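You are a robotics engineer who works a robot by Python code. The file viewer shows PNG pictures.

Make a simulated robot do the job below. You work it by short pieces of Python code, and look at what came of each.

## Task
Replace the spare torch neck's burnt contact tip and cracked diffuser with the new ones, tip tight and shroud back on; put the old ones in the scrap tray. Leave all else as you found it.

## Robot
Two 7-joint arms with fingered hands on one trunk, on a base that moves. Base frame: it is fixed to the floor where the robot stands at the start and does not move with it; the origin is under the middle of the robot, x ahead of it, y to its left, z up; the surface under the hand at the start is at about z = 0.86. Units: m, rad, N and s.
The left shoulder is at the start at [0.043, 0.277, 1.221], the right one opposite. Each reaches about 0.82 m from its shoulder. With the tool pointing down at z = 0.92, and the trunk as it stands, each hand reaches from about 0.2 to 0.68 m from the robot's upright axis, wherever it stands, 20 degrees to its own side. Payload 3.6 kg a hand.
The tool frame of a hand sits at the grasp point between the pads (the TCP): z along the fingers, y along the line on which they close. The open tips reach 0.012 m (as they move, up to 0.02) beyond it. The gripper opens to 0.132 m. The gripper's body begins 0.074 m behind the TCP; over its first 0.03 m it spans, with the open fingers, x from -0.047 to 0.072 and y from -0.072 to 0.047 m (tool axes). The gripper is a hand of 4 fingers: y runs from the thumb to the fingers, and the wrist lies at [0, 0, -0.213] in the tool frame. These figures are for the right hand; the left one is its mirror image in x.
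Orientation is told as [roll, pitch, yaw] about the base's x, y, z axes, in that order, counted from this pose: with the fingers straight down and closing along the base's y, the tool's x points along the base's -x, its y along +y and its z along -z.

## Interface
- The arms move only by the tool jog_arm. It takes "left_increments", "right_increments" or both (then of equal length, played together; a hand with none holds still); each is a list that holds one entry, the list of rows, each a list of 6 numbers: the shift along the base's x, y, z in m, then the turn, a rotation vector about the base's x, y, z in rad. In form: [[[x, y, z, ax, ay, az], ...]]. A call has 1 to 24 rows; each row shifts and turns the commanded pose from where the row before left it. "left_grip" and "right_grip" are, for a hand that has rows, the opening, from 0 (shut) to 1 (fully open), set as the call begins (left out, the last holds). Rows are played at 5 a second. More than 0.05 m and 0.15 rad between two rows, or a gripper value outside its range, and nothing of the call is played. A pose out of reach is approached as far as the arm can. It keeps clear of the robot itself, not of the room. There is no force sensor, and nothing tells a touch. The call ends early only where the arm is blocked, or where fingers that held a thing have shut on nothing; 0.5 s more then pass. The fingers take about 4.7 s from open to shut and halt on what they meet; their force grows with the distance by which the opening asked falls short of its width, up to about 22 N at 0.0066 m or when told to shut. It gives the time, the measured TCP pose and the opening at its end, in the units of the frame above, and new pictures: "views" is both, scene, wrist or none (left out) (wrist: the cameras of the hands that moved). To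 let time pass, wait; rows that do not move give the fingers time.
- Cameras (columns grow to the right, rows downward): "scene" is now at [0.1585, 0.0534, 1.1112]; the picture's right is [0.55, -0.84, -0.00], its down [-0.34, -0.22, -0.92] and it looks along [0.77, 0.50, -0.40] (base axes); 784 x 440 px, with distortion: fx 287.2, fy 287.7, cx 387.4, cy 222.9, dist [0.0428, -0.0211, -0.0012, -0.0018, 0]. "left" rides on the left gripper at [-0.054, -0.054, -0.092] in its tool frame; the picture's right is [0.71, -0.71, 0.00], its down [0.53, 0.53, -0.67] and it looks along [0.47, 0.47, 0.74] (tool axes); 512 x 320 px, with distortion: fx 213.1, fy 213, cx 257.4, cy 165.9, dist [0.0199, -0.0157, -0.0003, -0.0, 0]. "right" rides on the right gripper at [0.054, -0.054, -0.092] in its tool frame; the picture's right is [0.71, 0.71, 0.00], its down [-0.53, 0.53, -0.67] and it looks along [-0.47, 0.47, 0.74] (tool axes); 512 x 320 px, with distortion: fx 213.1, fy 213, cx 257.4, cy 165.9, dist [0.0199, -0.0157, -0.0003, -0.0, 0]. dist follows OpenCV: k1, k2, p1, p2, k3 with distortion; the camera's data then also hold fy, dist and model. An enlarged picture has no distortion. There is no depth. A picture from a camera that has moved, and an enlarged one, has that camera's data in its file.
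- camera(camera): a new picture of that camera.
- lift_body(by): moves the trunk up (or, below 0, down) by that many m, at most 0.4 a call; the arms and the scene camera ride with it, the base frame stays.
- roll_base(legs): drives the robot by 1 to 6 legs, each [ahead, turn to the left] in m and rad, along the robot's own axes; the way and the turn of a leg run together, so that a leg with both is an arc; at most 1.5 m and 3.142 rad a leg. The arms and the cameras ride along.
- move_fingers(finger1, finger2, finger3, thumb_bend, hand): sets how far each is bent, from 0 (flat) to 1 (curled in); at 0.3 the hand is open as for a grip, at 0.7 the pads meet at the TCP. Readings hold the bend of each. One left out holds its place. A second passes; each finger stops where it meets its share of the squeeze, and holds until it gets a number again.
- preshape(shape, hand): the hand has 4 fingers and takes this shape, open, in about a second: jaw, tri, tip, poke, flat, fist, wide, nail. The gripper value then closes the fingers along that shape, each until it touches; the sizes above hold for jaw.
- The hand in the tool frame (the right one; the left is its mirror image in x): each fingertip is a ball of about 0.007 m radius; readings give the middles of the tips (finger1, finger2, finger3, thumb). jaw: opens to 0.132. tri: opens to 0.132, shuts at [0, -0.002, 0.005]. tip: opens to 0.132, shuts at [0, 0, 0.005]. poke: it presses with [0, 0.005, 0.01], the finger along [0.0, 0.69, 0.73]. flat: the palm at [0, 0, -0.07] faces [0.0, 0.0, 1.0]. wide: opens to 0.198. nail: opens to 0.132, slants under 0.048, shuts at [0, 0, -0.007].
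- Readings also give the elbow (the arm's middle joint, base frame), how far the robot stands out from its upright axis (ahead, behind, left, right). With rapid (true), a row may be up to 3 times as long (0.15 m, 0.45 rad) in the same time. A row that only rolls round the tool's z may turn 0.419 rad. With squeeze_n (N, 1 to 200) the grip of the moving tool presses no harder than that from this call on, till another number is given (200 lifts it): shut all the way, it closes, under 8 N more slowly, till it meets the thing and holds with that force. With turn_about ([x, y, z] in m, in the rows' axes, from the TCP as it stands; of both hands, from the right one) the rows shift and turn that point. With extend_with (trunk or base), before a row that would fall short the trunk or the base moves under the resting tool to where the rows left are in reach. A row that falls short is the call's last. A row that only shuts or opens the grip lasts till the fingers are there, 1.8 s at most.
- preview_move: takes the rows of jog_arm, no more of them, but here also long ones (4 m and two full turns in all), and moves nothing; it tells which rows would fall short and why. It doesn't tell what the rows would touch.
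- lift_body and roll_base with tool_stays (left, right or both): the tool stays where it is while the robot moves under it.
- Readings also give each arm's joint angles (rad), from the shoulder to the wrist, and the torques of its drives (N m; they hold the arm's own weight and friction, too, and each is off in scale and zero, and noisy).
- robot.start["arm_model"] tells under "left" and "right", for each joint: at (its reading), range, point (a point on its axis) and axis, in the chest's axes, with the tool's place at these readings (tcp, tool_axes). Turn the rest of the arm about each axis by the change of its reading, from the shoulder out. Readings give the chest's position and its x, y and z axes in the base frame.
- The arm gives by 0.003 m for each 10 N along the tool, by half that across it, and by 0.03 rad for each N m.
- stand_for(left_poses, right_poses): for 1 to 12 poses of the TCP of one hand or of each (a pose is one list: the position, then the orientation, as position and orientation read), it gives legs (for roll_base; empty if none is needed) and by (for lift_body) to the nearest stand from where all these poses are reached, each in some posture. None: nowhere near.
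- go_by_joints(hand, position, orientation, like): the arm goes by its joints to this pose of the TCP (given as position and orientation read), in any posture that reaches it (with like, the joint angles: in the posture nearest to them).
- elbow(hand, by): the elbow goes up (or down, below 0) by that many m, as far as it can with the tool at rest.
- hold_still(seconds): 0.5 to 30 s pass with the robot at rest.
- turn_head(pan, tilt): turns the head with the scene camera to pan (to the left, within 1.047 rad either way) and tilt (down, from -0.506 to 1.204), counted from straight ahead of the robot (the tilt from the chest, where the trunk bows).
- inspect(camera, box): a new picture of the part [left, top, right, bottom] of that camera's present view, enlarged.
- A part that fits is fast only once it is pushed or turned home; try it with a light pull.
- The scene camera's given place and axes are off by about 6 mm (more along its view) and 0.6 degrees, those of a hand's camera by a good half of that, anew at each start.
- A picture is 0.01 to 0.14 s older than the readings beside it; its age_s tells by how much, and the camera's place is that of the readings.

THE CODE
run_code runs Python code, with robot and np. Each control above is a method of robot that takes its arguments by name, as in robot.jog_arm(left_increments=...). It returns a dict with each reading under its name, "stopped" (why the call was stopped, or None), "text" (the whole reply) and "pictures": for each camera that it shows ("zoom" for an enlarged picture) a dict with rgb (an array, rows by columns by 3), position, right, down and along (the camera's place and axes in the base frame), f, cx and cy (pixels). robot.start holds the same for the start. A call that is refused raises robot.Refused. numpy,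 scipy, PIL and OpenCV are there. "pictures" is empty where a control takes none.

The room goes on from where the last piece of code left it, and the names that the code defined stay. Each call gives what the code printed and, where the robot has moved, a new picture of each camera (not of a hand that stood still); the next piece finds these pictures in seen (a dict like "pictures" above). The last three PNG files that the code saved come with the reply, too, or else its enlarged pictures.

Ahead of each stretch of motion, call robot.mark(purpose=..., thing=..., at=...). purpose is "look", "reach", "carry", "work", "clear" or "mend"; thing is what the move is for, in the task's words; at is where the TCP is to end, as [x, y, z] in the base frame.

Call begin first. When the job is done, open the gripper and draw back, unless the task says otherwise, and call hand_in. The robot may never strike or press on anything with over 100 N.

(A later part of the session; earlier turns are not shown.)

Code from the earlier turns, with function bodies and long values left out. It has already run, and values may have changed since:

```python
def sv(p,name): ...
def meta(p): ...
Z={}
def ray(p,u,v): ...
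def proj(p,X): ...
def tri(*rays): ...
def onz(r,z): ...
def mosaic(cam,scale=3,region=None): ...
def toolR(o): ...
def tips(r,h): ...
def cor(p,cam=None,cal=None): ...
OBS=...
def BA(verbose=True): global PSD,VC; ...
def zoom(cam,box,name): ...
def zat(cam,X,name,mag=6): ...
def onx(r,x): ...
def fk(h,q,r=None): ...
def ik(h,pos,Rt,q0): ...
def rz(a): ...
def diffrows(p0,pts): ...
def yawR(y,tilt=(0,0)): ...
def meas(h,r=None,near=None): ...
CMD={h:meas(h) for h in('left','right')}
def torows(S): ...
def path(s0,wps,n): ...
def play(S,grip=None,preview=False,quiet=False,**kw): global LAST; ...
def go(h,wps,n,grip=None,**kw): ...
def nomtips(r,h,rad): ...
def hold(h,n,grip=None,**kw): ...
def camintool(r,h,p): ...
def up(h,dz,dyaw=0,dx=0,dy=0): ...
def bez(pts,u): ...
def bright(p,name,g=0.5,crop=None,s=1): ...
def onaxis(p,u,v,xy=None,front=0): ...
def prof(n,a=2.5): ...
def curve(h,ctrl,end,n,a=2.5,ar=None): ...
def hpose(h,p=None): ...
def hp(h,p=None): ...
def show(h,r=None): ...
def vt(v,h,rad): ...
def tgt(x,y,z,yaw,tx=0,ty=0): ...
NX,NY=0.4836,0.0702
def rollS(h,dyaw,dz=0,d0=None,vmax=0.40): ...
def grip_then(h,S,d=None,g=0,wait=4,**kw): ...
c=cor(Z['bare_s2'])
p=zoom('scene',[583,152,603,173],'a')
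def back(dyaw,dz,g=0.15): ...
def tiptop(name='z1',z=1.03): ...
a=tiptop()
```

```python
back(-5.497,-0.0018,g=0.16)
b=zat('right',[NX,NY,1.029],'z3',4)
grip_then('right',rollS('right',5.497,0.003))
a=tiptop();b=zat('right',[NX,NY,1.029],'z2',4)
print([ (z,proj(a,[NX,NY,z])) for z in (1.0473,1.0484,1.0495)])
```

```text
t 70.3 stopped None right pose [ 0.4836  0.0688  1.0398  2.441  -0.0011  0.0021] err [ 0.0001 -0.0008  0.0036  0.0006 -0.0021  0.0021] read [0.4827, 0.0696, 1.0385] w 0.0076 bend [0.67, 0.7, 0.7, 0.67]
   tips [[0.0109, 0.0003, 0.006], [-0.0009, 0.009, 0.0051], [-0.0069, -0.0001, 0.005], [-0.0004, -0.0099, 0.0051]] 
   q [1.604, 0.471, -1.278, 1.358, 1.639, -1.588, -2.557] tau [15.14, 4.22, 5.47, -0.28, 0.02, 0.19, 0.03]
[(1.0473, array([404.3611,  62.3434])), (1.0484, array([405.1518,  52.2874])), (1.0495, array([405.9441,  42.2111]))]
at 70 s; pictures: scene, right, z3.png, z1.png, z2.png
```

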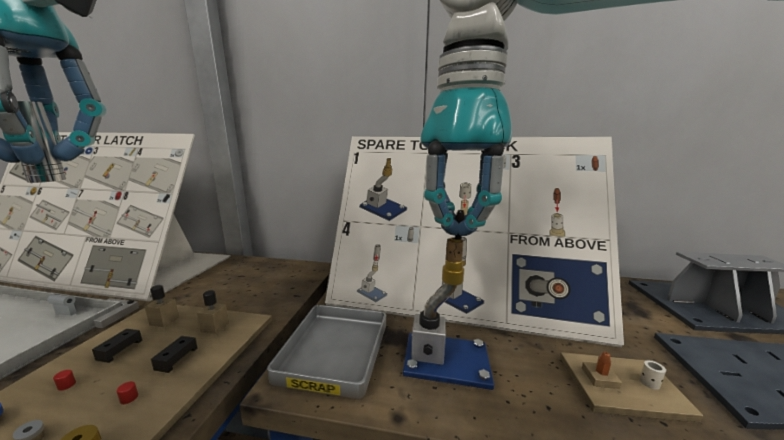

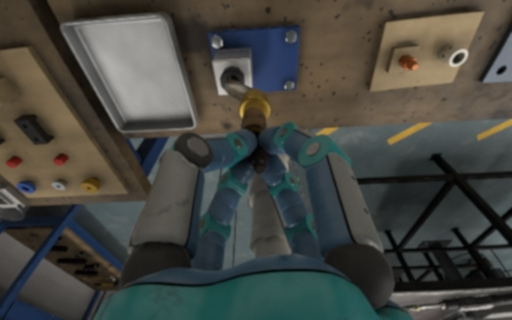

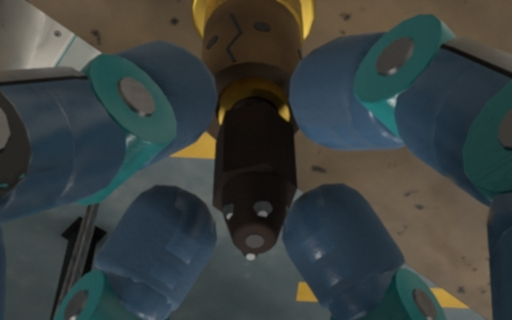

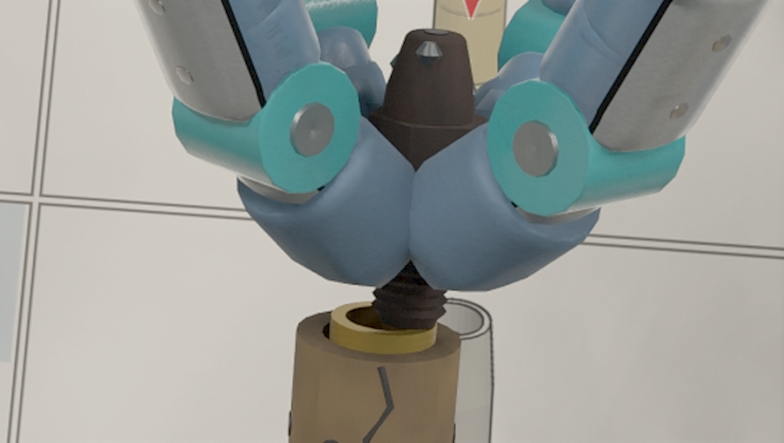

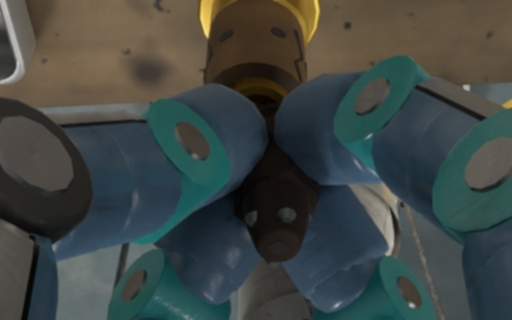

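```python
print('top',onaxis(a,438,32),'bottom',onaxis(a,409,322),'post',onaxis(a,384,318),onaxis(a,331,315),onaxis(a,437,321),'bore',onaxis(a,346,316))
P=BA()
for n in ['shroud','otip','b1','b2','tip','dif','bd1']: print(n,P[n],PSD[n],[np.round(proj(VC[v],P[n])-uv,1).tolist() for v,uv in OBS[n].items()])
ps=dict(seen['scene'],cam='scene');pr=dict(seen['right'],cam='right')
for s_,r_ in [((317,305),(59,23)),((385,312),(169,15)),((364,383),(196,131)),((269,366),(119,133))]: print(tri(ray(cor(ps),*s_),ray(cor(pr),*r_)))
for tl,xy in [(0,(0.45,0.185)),(0.1,(0.45,0.19)),(0.18,(0.45,0.195)),(0.18,(0.47,0.2)),(0.18,(0.43,0.19)),(0.25,(0.43,0.19))]:
    S=curve('right',[[NX,NY,1.09],[0.46,0.16,1.09],[xy[0],xy[1],1.03]],[xy[0],xy[1],0.883,2.44,tl,0],20)
    print(tl,xy);play({'right':S},preview=True)
```

```text
top [0.4839 0.067  1.0508] bottom [0.4838 0.0676 1.0184] post [0.4836 0.0702 1.0186] [0.4831 0.0759 1.0184] [0.484  0.0646 1.0188] bore [0.4833 0.0743 1.0184]
rms 0.5731343806628413
scene [-0.0049  0.001   0.014  -0.0008  0.0044 -0.0078] [0.0007 0.0008 0.0005 0.0021 0.002  0.0011]
right [-0.0001  0.0004 -0.0047  0.006   0.0041 -0.0006] [0.0005 0.0005 0.0008 0.0019 0.0017 0.0017]
left [-0.0015 -0.0023 -0.0029 -0.0014  0.0005 -0.0014] [0.0006 0.0005 0.0009 0.002  0.0031 0.0026]
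shroud [0.4838 0.0702 1.0485] [0.0005 0.0003 0.0004] [[-0.6, 0.7], [0.6, -0.4], [1.5, -1.8], [-0.5, 0.5], [0.4, -0.1], [0.5, -0.4]]
otip [0.4834 0.0698 1.043 ] [0.0004 0.0003 0.0005] [[-0.4, -0.8], [0.9, -0.1], [0.6, 0.7], [0.0, 0.6]]
b1 [0.4643 0.027  0.8728] [0.0004 0.0003 0.0007] [[-0.5, -0.8], [0.5, 0.5], [0.7, 0.1], [-0.2, -0.3], [0.1, -0.2], [0.1, 0.3]]
b2 [0.5157 0.0347 0.8729] [0.0004 0.0004 0.0007] [[-0.7, -0.6], [-0.0, 0.2], [0.1, -0.3], [0.2, -1.5], [-0.4, 0.8], [0.9, -0.2], [-0.2, 0.1]]
tip [ 0.5046 -0.0939  0.9023] [0.0005 0.0005 0.0007] [[0.7, 0.8], [-0.4, -0.3], [-0.5, -0.5], [-0.5, -1.1], [-0.6, -0.2]]
dif [ 0.515  -0.1428  0.8914] [0.0006 0.0006 0.0007] [[0.2, 0.4], [-0.6, 0.9], [-0.1, 0.0], [-0.0, 0.2]]
bd1 [ 0.4633 -0.0772  0.868 ] [0.0005 0.0005 0.0007] [[1.6, -0.7], [-0.8, -1.2], [0.5, -0.5], [-0.7, 0.4]]
(array([0.5105, 0.2688, 0.8805]), [0.0005407870266707951, 0.0005407870266707285])
(array([0.5254, 0.1617, 0.8806]), [0.003263821271747379, 0.0032638212717474337])
(array([0.3973, 0.1435, 0.8847]), [0.0011931954098770414, 0.0011931954098771337])
(array([0.385 , 0.2489, 0.8849]), [0.0008771743704993091, 0.0008771743704992086])
0 (0.45, 0.185)
right max step 0.015851815230865842 6.052594696514044e-05
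every row is in reach
0.1 (0.45, 0.19)
right max step 0.016000268035589675 0.005549374329044325
every row is in reach
0.18 (0.45, 0.195)
right max step 0.016152697670426958 0.010033658267387837
every row is in reach
0.18 (0.47, 0.2)
right max step 0.016197709390582606 0.010033658267387837
every row is in reach
0.18 (0.43, 0.19)
right max step 0.01622067907048706 0.010033658267387837
every row is in reach
0.25 (0.43, 0.19)
right max step 0.01622067907048706 0.01395741777967179
every row is in reach
at 70 s; pictures: scene
```

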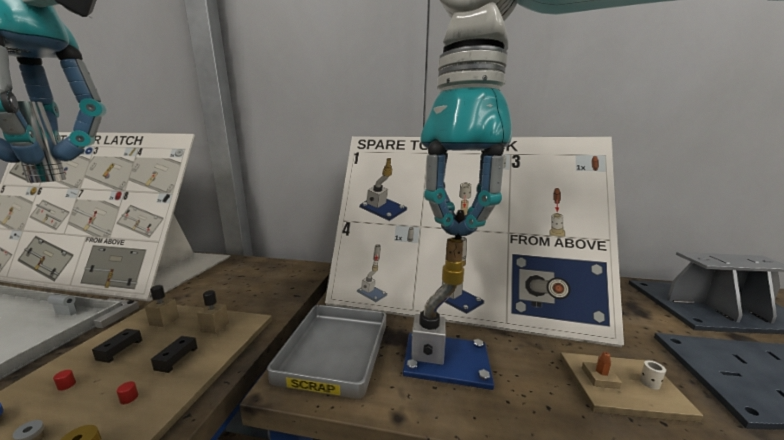

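```python
xy=(0.468,0.203)
S=curve('right',[[NX,NY,1.09],[0.47,0.17,1.08],[xy[0],xy[1],1.02]],[xy[0],xy[1],0.884,2.44,0.14,0],14,a=3.5)
play({'right':S},preview=True)
if robot.preview_move(right_increments=[torows(S)])['text'].startswith('every'):
    robot.mark(purpose='carry',thing='burnt contact tip',at=[xy[0],xy[1],0.885])
    play({'right':S})
    a=zat('scene',[xy[0],xy[1],0.885],'z1',5);b=zat('right',[xy[0],xy[1],0.87],'z2',3)
```

```text
right max step 0.026242179520345937 0.012836466728955553
every row is in reach
t 73.6 stopped None right pose [0.4689 0.2022 0.8858 2.4424 0.1359 0.0009] err [ 0.0009 -0.0008  0.0018  0.0024 -0.0041  0.0009] read [0.4677, 0.2024, 0.885] w 0.0075 bend [0.67, 0.7, 0.7, 0.67]
   tips [[0.0105, 0.0006, 0.0051], [-0.0009, 0.009, 0.0051], [-0.0069, -0.0001, 0.005], [-0.0004, -0.0099, 0.0051]] 
   q [1.47, -0.04, -1.384, 0.709, 1.525, -1.246, -2.747] tau [16.1, 4.43, 3.69, 0.73, 0.07, 0.18, 0.08]
at 74 s; pictures: scene, right, z1.png, z2.png
```

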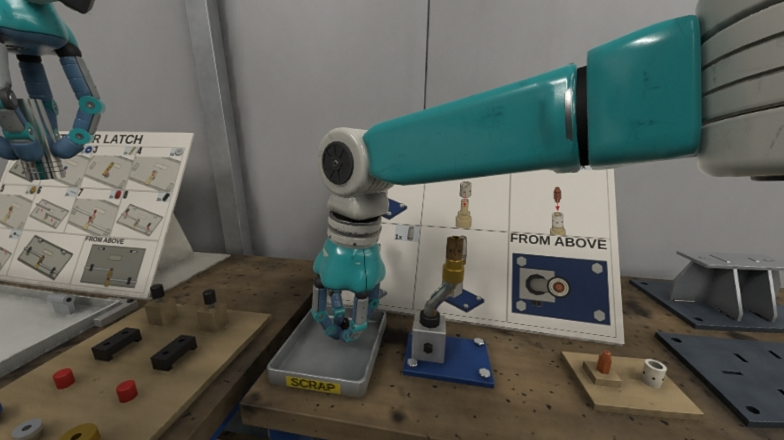

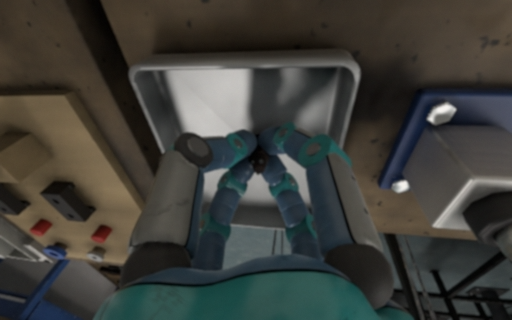

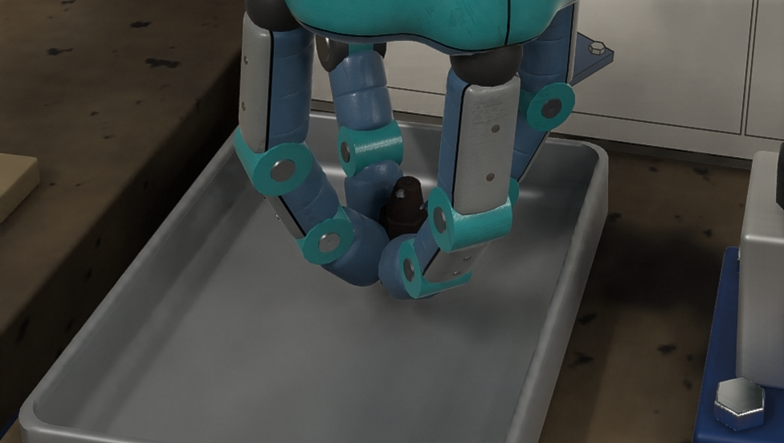

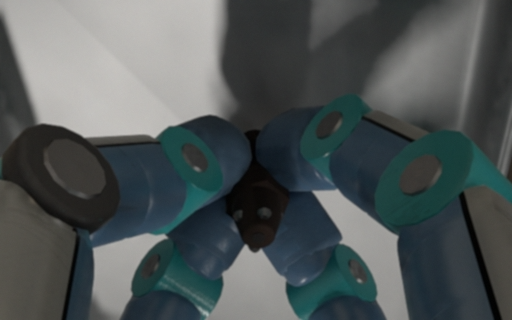

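```python
def route(h,segs,end_ori,n,a=3.5,ori_span=(0,1),slow_end=0):
    """segs: list of Bezier control lists (each ends in its end point), one smooth pass"""
    s0=CMD[h];p=s0[:3];B=[p[None]]
    for sg in segs:
        B.append(bez([p]+[np.array(c,float) for c in sg],np.linspace(0,1,200)[1:]));p=np.array(sg[-1],float)
    B=np.vstack(B);L=np.r_[0,np.cumsum(np.linalg.norm(np.diff(B,axis=0),axis=1))]
    i=np.arange(n);v=np.minimum(1,np.minimum((i+0.7)/a,(n-i-0.4)/(slow_end or a)));u=np.r_[0,np.cumsum(v)];u/=u[-1]
    pos=np.array([np.interp(u*L[-1],L,B[:,k]) for k in range(3)]).T
    i0,i1=int(round(ori_span[0]*n)),int(round(ori_span[1]*n));w=np.r_[np.zeros(i0),prof(i1-i0,2.0),np.ones(n-i1)]
    return np.c_[pos,s0[3:]+w[:,None]*(np.array(end_ori)-s0[3:])]
def okay(h,S):
    t=robot.preview_move(**{h+'_increments':[torows(S)]})['text'].split('\n')[0];rows=np.array(torows(S))
    print(t,'| max step',np.linalg.norm(rows[:,:3],axis=1).max().round(4),np.linalg.norm(rows[:,3:],axis=1).max().round(3));return t.startswith('every')
robot.mark(purpose='clear',thing='burnt contact tip',at=[0.469,0.202,0.886])
hold('right',1,grip=0.25)
a=zat('scene',[xy[0],xy[1],0.885],'z3',5)
S=route('right',[[[0.468,0.195,1.0],[0.472,0.16,1.075],[NX,NY,1.075],[NX,NY,1.035]],[[NX,NY,1.0115]]],[2.44,0,0],17,slow_end=7,ori_span=(0.1,0.7))
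print(S[-8:,:3])
if okay('right',S):
    robot.mark(purpose='reach',thing='cracked diffuser',at=[NX,NY,1.013])
    play({'right':S})
    a=zat('scene',[NX,NY,1.01],'z1',7);b=zat('right',[NX,NY,1.01],'z2',4)
```

```text
t 75.1 stopped None right pose [ 0.4692  0.2012  0.8855  2.4413  0.1349 -0.0004] err [ 0.0012 -0.0018  0.0015  0.0013 -0.0051 -0.0004] read [0.468, 0.2022, 0.8855] w 0.0316 bend [0.6, 0.6, 0.6, 0.61]
   tips [[0.0226, -0.0002, 0.0053], [-0.0003, 0.0229, 0.0061], [-0.0233, 0.0004, 0.0046], [0.0003, -0.0232, 0.0056]] 
   q [1.471, -0.04, -1.384, 0.71, 1.524, -1.246, -2.745] tau [15.63, 3.8, 4.03, 0.24, 0.12, 0.21, 0.05]
[[0.4774 0.1192 1.0551]
 [0.4801 0.0973 1.0582]
 [0.4824 0.0795 1.0525]
 [0.4835 0.0708 1.04  ]
 [0.4836 0.0702 1.0278]
 [0.4836 0.0702 1.019 ]
 [0.4836 0.0702 1.0135]
 [0.4836 0.0702 1.0115]]
every row is in reach | max step 0.0238 0.017
t 79.0 stopped None right pose [0.4833 0.071  1.0134 2.4383 0.0034 0.0032] err [-0.0003  0.0008  0.0019 -0.0017  0.0034  0.0032] read [0.4836, 0.0707, 1.0128] w 0.0316 bend [0.6, 0.6, 0.6, 0.61]
   tips [[0.0226, -0.0002, 0.0053], [-0.0003, 0.0229, 0.0061], [-0.0233, 0.0004, 0.0046], [0.0003, -0.0232, 0.0056]] 
   q [1.578, 0.463, -1.311, 1.358, 1.621, -1.541, -2.557] tau [15.66, 4.31, 5.33, 0.23, 0.06, 0.26, 0.1]
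at 79 s; pictures: scene, right, z3.png, z1.png, z2.png
```

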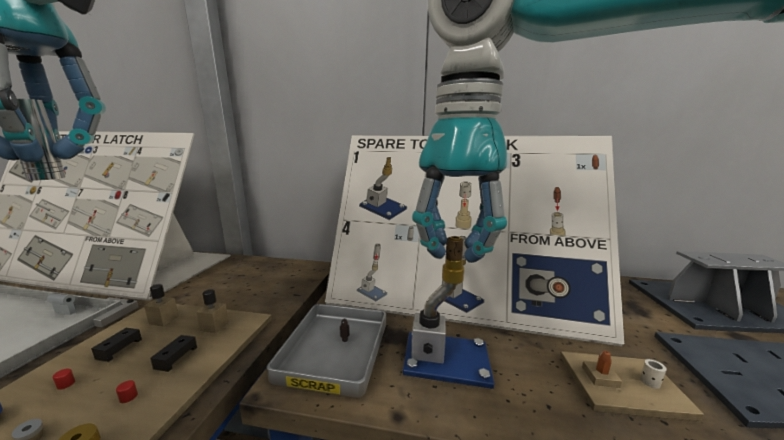

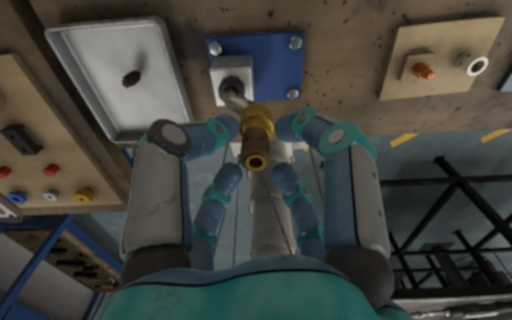

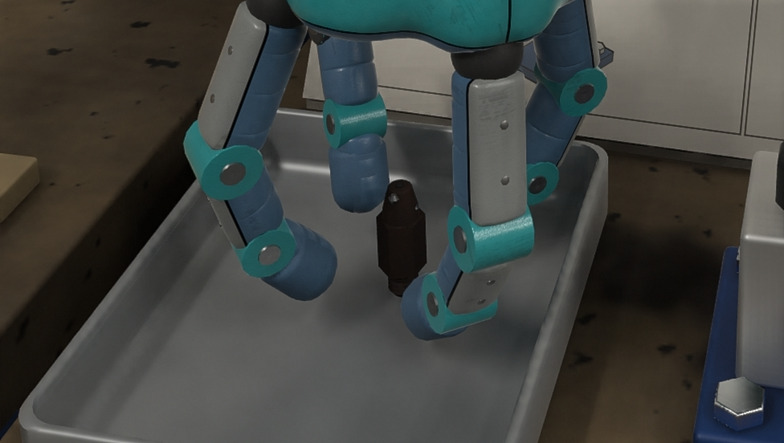

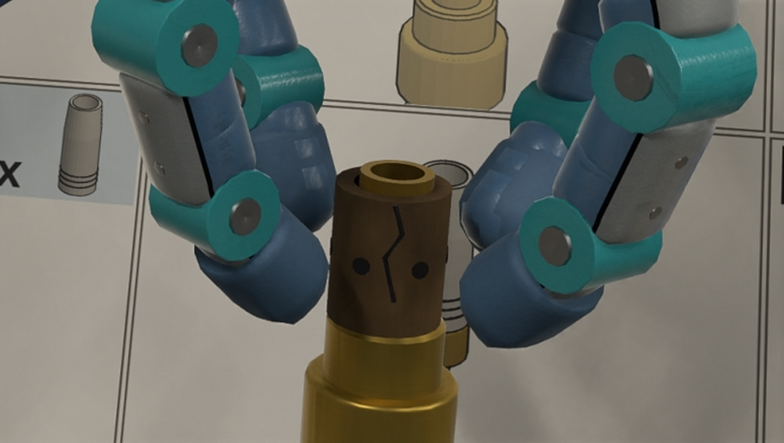

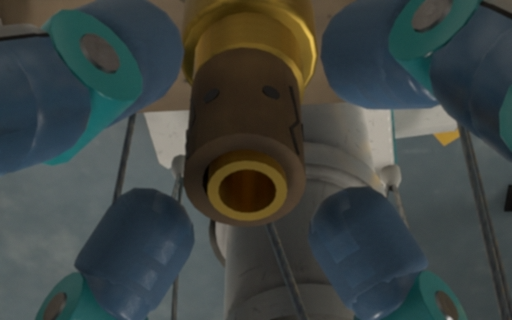

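```python
Z['post_s']=Z['z1'];Z['post_r']=Z['z2']
robot.mark(purpose='work',thing='cracked diffuser',at=[NX,NY,1.045])
c0=CMD['right']
S=np.array([c0,c0]+[c0+[0,0.0005,dz,0,0,0] for dz in (0.002,0.007,0.013,0.02,0.027,0.032)])
play({'right':S},{'right':0},squeeze_n=9)
a=zat('scene',[NX,NY,1.025],'z1',7);b=zat('right',[NX,NY,1.04],'z2',4)
```

```text
t 81.9 stopped None right pose [0.4831 0.0705 1.048  2.4393 0.0029 0.0031] err [-0.0005 -0.0002  0.0045 -0.0007  0.0029  0.0031] read [0.4823, 0.0705, 1.047] w 0.0103 bend [0.66, 0.67, 0.67, 0.67]
   tips [[0.0128, 0.0006, 0.0057], [-0.0005, 0.0125, 0.0068], [-0.0115, -0.0003, 0.0046], [-0.0001, -0.0128, 0.0063]] 
   q [1.623, 0.473, -1.272, 1.347, 1.656, -1.595, -2.56] tau [16.35, 5.0, 5.83, -0.14, 0.09, 0.12, 0.06]
at 82 s; pictures: scene, right, z1.png, z2.png
```

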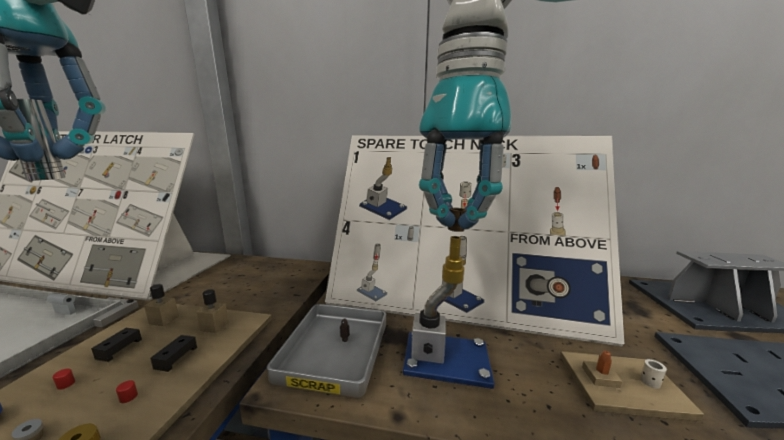

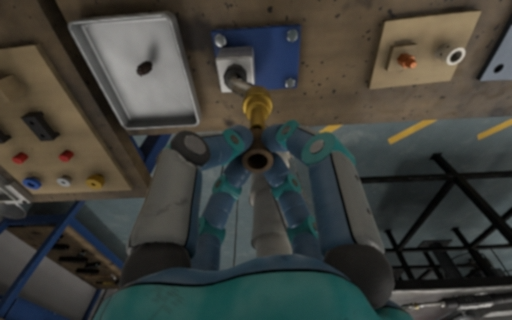

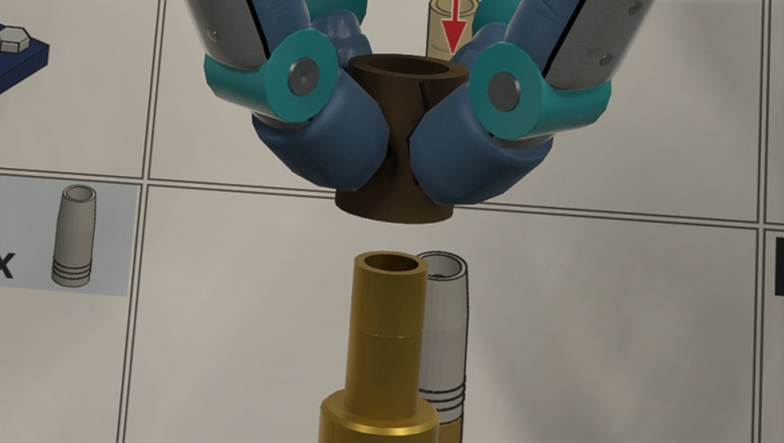

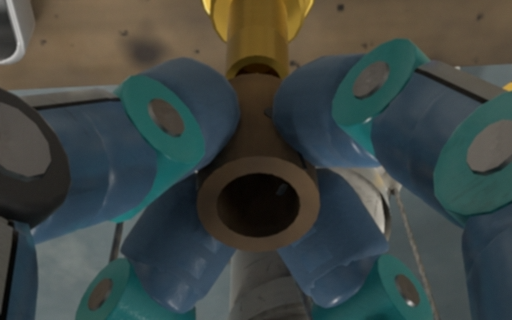

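```python
Z['old_s']=Z['z1'];Z['old_r']=Z['z2'];OLD_CMD=CMD['right'].copy()
xy=(0.431,0.195)
S=route('right',[[[0.48,0.09,1.07],[0.44,0.17,1.07],[xy[0],xy[1],1.01],[xy[0],xy[1],0.884]]],[2.44,0.12,0],14,slow_end=4.5)
if okay('right',S):
    robot.mark(purpose='carry',thing='cracked diffuser',at=[xy[0],xy[1],0.885])
    play({'right':S})
    a=zat('scene',[xy[0],xy[1],0.885],'z1',5)
    b=zat('scene',[NX,NY,1.0],'post_bare',8)
    c=zat('scene',[0.51,-0.12,0.885],'parts2',7)
```

```text
every row is in reach | max step 0.0257 0.01
t 85.2 stopped None right pose [ 0.4312  0.1947  0.8859  2.439   0.1237 -0.0018] err [ 0.0002 -0.0003  0.0019 -0.001   0.0037 -0.0018] read [0.4302, 0.1956, 0.8857] w 0.0103 bend [0.66, 0.67, 0.67, 0.67]
   tips [[0.0128, 0.0006, 0.0057], [-0.0005, 0.0125, 0.0068], [-0.0115, -0.0003, 0.0046], [-0.0001, -0.0128, 0.0063]] 
   q [1.457, 0.04, -1.414, 0.981, 1.473, -1.253, -2.543] tau [15.14, 4.13, 4.62, 0.39, 0.12, 0.2, -0.01]
at 85 s; pictures: scene, right, z1.png, post_bare.png, parts2.png
```

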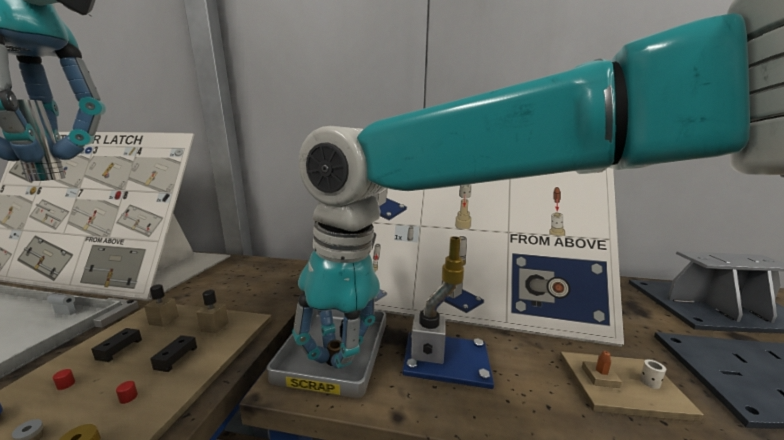

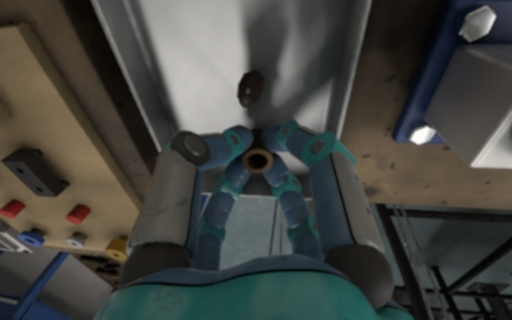

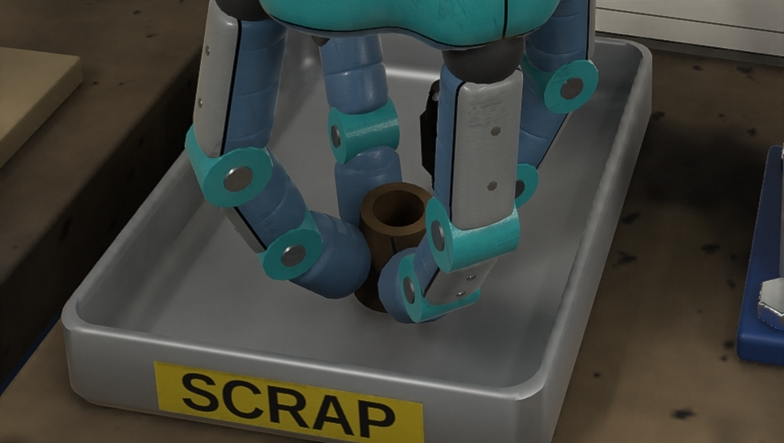

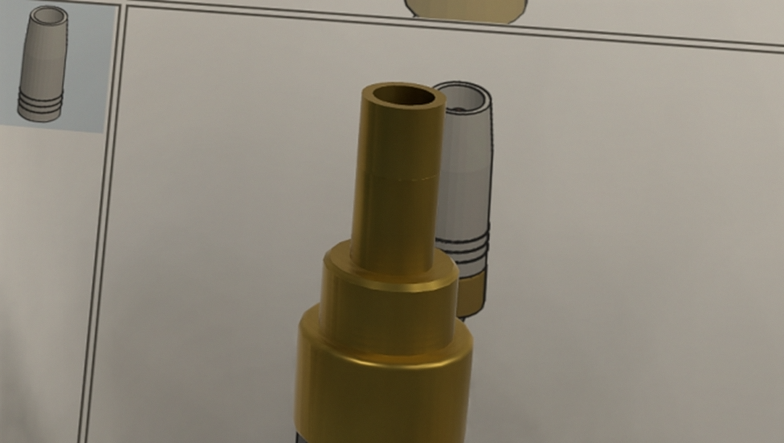

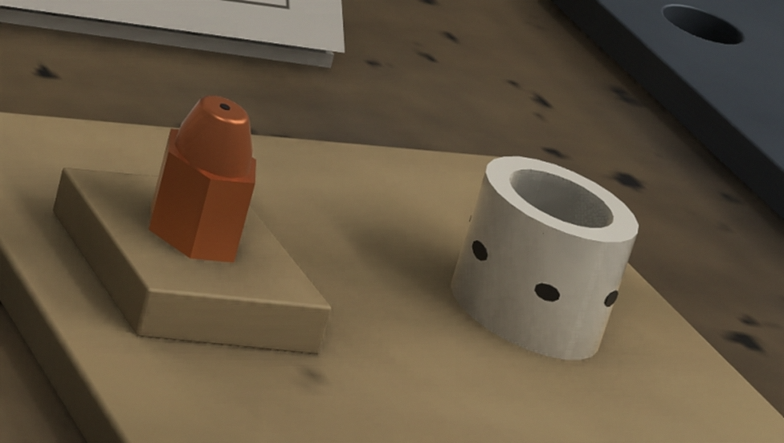

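```python
robot.mark(purpose='clear',thing='cracked diffuser',at=[0.431,0.195,0.886])
hold('right',1,grip=0.24,quiet=True)
DX,DY=0.515,-0.1425;YB=0.87
S=route('right',[[[0.43,0.185,1.0],[0.425,0.17,1.05],[0.435,0.07,1.05]],[[0.447,-0.05,1.05],[DX,DY,1.03],[DX,DY,0.915]]],[YB,0,0],22,slow_end=5,ori_span=(0.25,0.9))
if okay('right',S):
    robot.mark(purpose='reach',thing='new diffuser',at=[DX,DY,0.889])
    play({'right':S})
    t=zat('scene',[0.45,0.2,0.88],'z3',4)
    a=zat('scene',[DX,DY,0.895],'z1',6);b=zat('right',[DX,DY,0.90],'z2',4)
    print(proj(a,P['dif']),proj(b,P['dif']))
```

```text
every row is in reach | max step 0.03 0.128
t 91.6 stopped None right pose [ 0.5162 -0.1436  0.9175  0.8705 -0.003   0.0048] err [ 0.0012 -0.0011  0.0025  0.0005 -0.003   0.0048] read [0.515, -0.1417, 0.9163] w 0.0306 bend [0.6, 0.6, 0.6, 0.61]
   tips [[0.023, 0.0, 0.0046], [-0.0003, 0.0222, 0.0067], [-0.0231, 0.0, 0.0047], [0.0003, -0.0218, 0.0057]] 
   q [1.276, 1.0, -1.386, 1.735, 1.501, -1.34, -1.196] tau [14.25, 5.78, 5.8, 0.14, 0.08, 0.03, 0.03]
[378.9407 232.8047] [256.7827 127.509 ]
at 92 s; pictures: scene, right, z3.png, z1.png, z2.png
```

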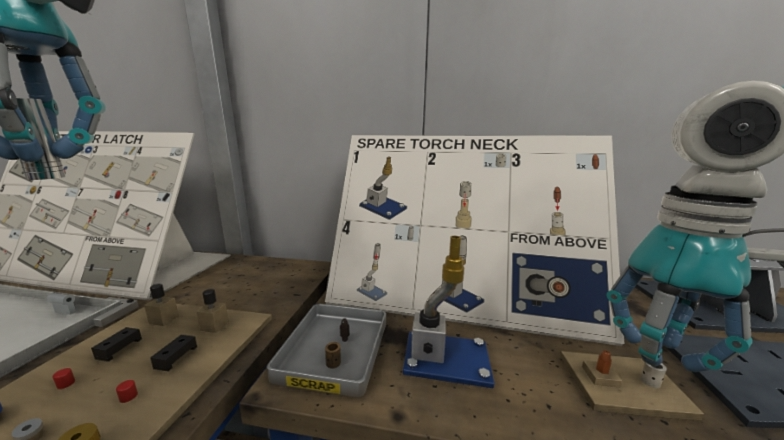

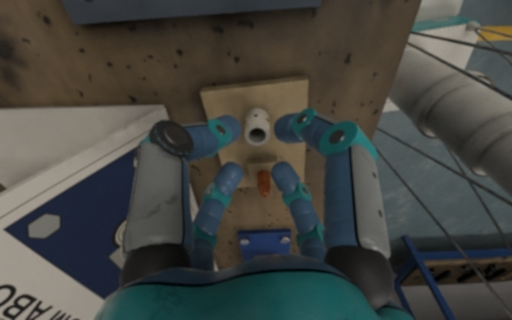

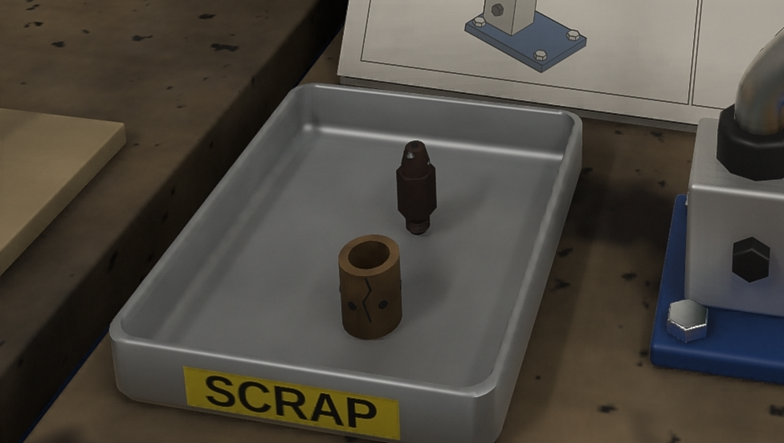

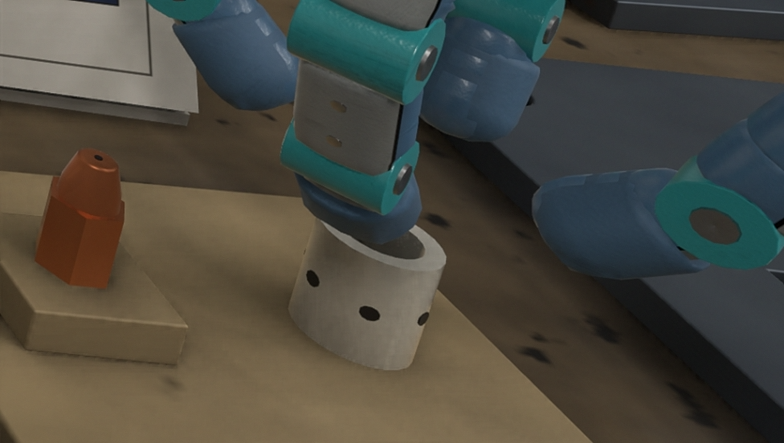

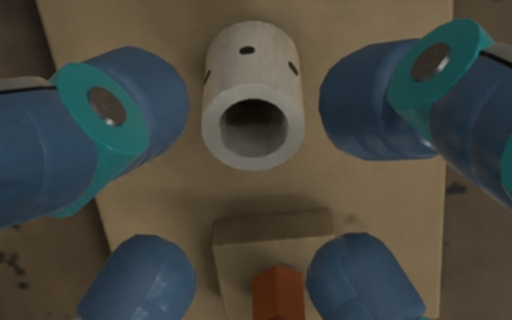

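```python
print(onz(ray(b,253,126),0.8914))
tz=zat('right',[0.5046,-0.0939,0.89],'tip_r',8)
go('right',[[DX-0.0002,DY+0.0003,0.8868,YB,0.001,-0.002]],5)
b=zat('right',[DX,DY,0.885],'z3',4)
hold('right',1,grip=0,squeeze_n=9)
a=zat('scene',[DX,DY,0.885],'z1',6);b=zat('right',[DX,DY,0.885],'z2',4)
```

```text
[ 0.5156 -0.1431  0.8914]
t 93.1 stopped None right pose [ 0.5144 -0.1445  0.889   0.8629 -0.0014 -0.0015] err [-0.0004 -0.0023  0.0022 -0.0071 -0.0024  0.0005] read [0.5142, -0.1422, 0.8877] w 0.0306 bend [0.6, 0.6, 0.6, 0.61]
   tips [[0.023, 0.0, 0.0046], [-0.0003, 0.0222, 0.0067], [-0.0231, 0.0, 0.0047], [0.0003, -0.0218, 0.0057]] 
   q [1.236, 0.972, -1.415, 1.714, 1.45, -1.29, -1.18] tau [14.34, 5.84, 5.75, 0.07, 0.08, 0.07, 0.07]
t 94.8 stopped None right pose [ 0.5147 -0.1445  0.8895  0.8623 -0.0012 -0.0021] err [-0.0001 -0.0023  0.0027 -0.0077 -0.0022 -0.0001] read [0.5145, -0.1422, 0.8882] w 0.012 bend [0.67, 0.66, 0.66, 0.66]
   tips [[0.0119, 0.0005, 0.0046], [-0.0004, 0.0135, 0.006], [-0.0133, 0.0004, 0.0056], [0.0, -0.0114, 0.0051]] 
   q [1.237, 0.972, -1.417, 1.714, 1.452, -1.288, -1.18] tau [13.97, 5.43, 6.07, 0.54, 0.07, 0.09, 0.04]
at 95 s; pictures: scene, right, z3.png, z1.png, z2.png
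```

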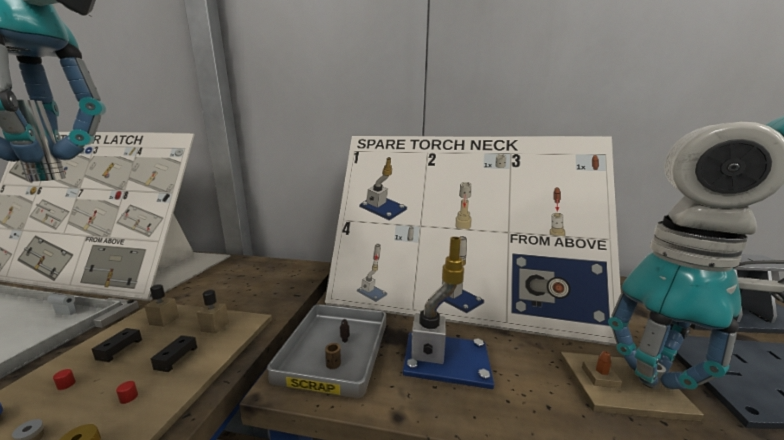

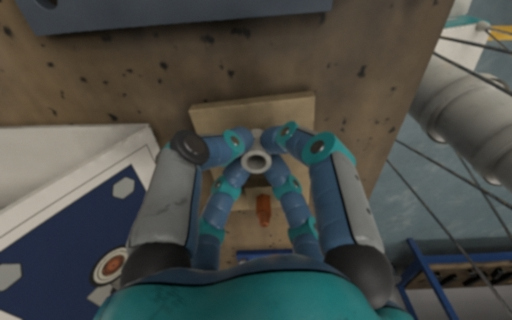

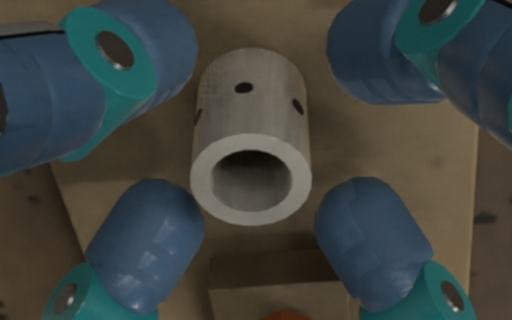

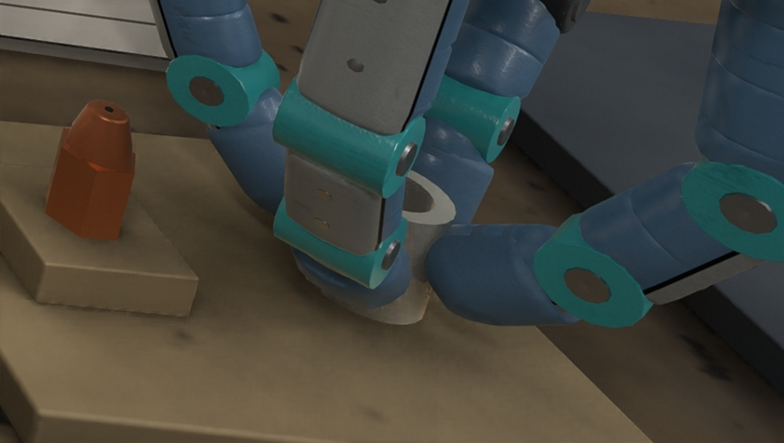

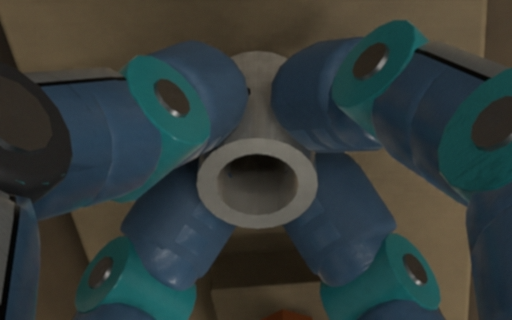

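```python
S=route('right',[[[DX,DY,0.99],[0.505,-0.09,1.075],[0.492,0.01,1.075]],[[0.487,0.05,1.075],[NX,NY+0.0004,1.07],[NX,NY+0.0004,1.0425]]],[YB,0,-0.001],17,slow_end=6)
if okay('right',S):
    robot.mark(purpose='carry',thing='new diffuser',at=[NX,NY,1.0145])
    play({'right':S})
    a=zat('scene',[NX,NY,1.033],'z1',8);b=zat('right',[NX,NY,1.03],'z2',4)
```

```text
every row is in reach | max step 0.0281 0.0
t 98.7 stopped None right pose [ 0.4844  0.0709  1.0445  0.863  -0.0004 -0.0021] err [ 0.0008  0.0003  0.002  -0.007  -0.0004 -0.0011] read [0.4838, 0.0727, 1.0433] w 0.0124 bend [0.66, 0.66, 0.66, 0.66]
   tips [[0.0127, -0.0003, 0.0052], [0.0005, 0.0132, 0.0044], [-0.0133, 0.0004, 0.0056], [0.0, -0.0114, 0.0051]] 
   q [1.641, 0.475, -1.311, 1.346, 1.676, -1.567, -0.986] tau [15.51, 4.94, 5.57, -0.41, 0.05, 0.23, 0.05]
at 99 s; pictures: scene, right, z1.png, z2.png
```

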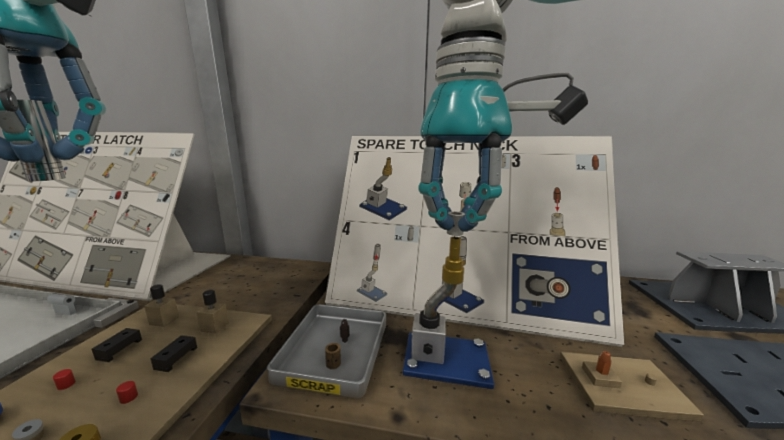

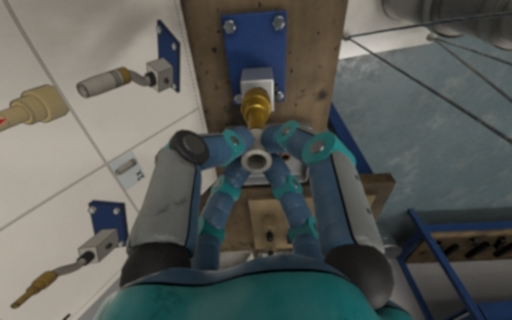

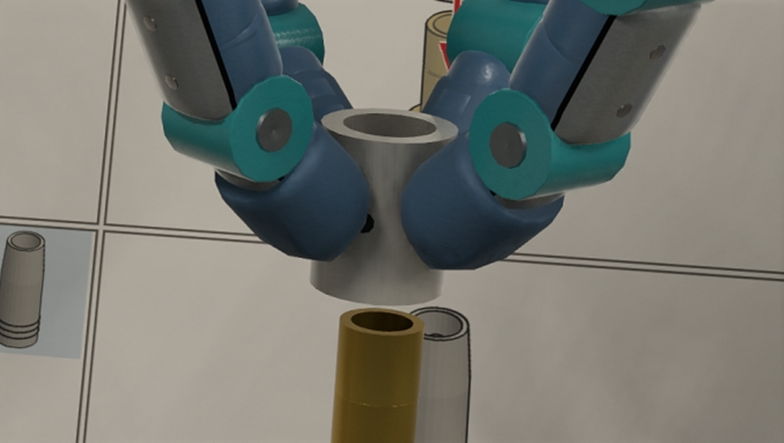

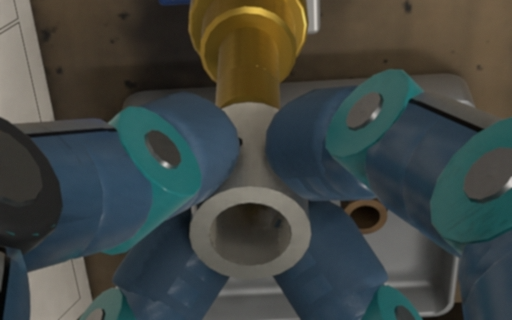

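```python
pt=onaxis(a,381.5,321);db=onaxis(a,375.5,285);dt=onaxis(a,390,125)
print('post',pt,'dif bottom',db,'top',dt,'bore',onaxis(a,343,124)-onaxis(a,437,127))
print('hand: top',onaxis(b,251,232),'post',onaxis(b,248,95),'seat',onaxis(b,248,40),'bottom',onaxis(b,249,140))
print(tri(ray(a,390,125),ray(b,251,232)))
b=zat('right',[NX,NY,1.028],'z2',6);bright(b,'z2.png',0.7,s=2)
```

```text
post [0.4836 0.0702 1.0187] dif bottom [0.4835 0.0714 1.0237] top [0.4835 0.0711 1.0459] bore [-0.001   0.012  -0.0004]
hand: top [0.4844 0.0703 1.0475] post [0.485  0.0703 1.0104] seat [0.4851 0.0703 0.9903] bottom [0.4848 0.0703 1.0244]
(array([0.4843, 0.0714, 1.0459]), [0.0002222580418831616, 0.00022225804188325397])
at 99 s; pictures: z2.png
```

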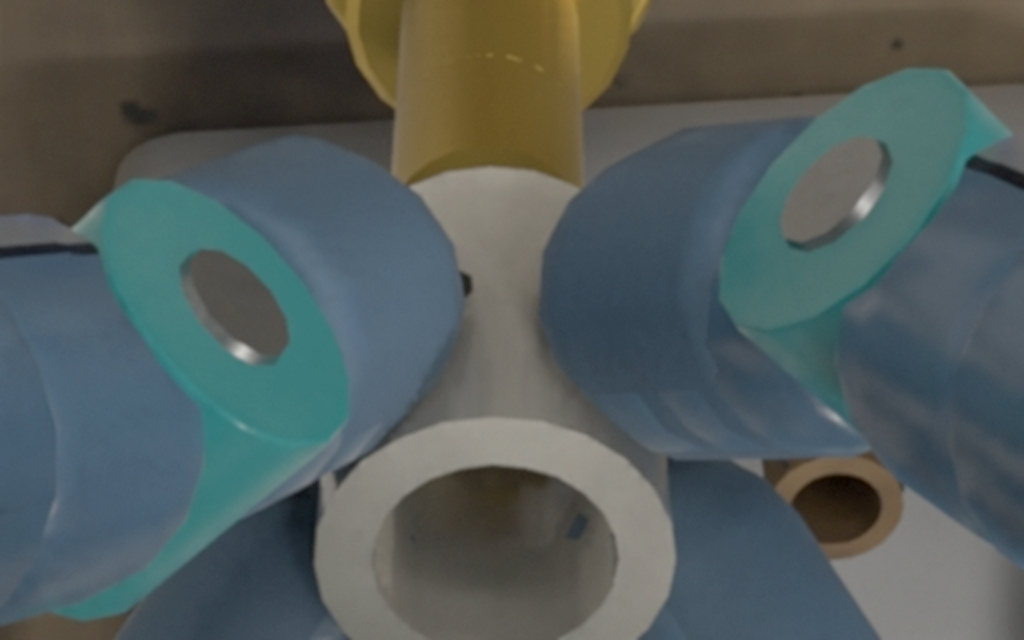

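```python
go('right',[up('right',-0.003,dx=0.0006,dy=-0.001)],2)
a=zat('scene',[NX,NY,1.031],'z1',8);b=zat('right',[NX,NY,1.028],'z2',6);bright(b,'z2.png',0.7,s=2)
```

```text
t 99.6 stopped None right pose [ 0.4842  0.0692  1.0413  0.8648 -0.0007 -0.0031] err [ 0.     -0.0004  0.0018 -0.0052 -0.0007 -0.0021] read [0.4845, 0.0702, 1.0403] w 0.0127 bend [0.67, 0.67, 0.66, 0.66]
   tips [[0.012, 0.0, 0.0048], [0.0005, 0.0132, 0.0044], [-0.0133, 0.0004, 0.0056], [0.0, -0.0114, 0.0051]] 
   q [1.634, 0.48, -1.312, 1.353, 1.67, -1.564, -0.986] tau [16.12, 5.74, 5.75, -0.53, 0.1, 0.03, 0.05]
at 100 s; pictures: scene, right, z1.png, z2.png
```

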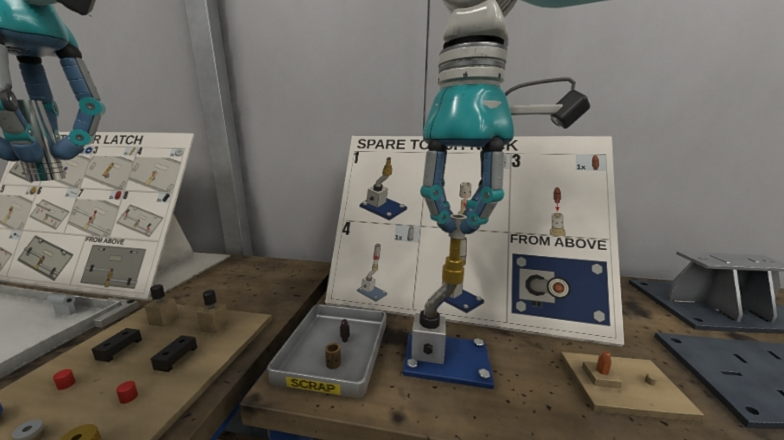

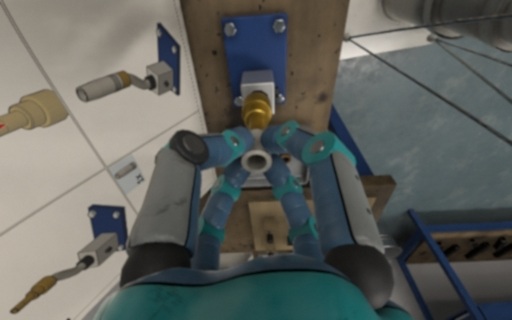

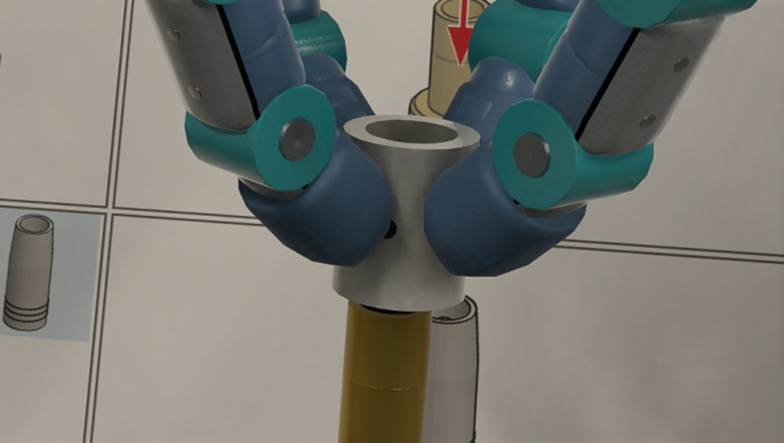

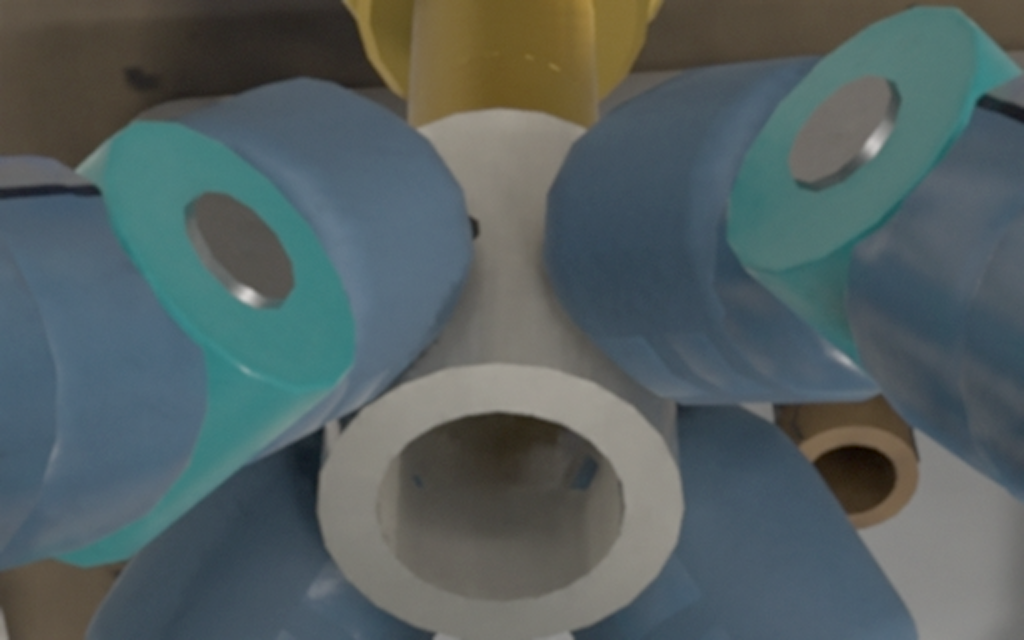

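```python
print(onaxis(a,398,288),onaxis(a,389.5,306))
go('right',[up('right',-0.0007,dy=0.0006)],1)
a=zat('scene',[NX,NY,1.031],'z1',8);b=zat('right',[NX,NY,1.028],'z2',6);bright(b,'z2.png',0.7,s=2)
```

```text
[0.4837 0.0693 1.0212] [0.4836 0.0702 1.0185]
t 100.3 stopped None right pose [ 0.4839  0.0695  1.0414  0.8629  0.0015 -0.0031] err [-0.0003 -0.0007  0.0026 -0.0071  0.0015 -0.0021] read [0.485, 0.0702, 1.0405] w 0.0126 bend [0.67, 0.66, 0.66, 0.66]
   tips [[0.012, 0.0, 0.0048], [0.0005, 0.0132, 0.0044], [-0.0133, 0.0004, 0.0056], [0.0, -0.0114, 0.0051]] 
   q [1.634, 0.476, -1.312, 1.349, 1.67, -1.562, -0.986] tau [15.95, 4.94, 5.85, -0.67, 0.09, 0.09, 0.03]
at 100 s; pictures: scene, z1.png, z2.png
```

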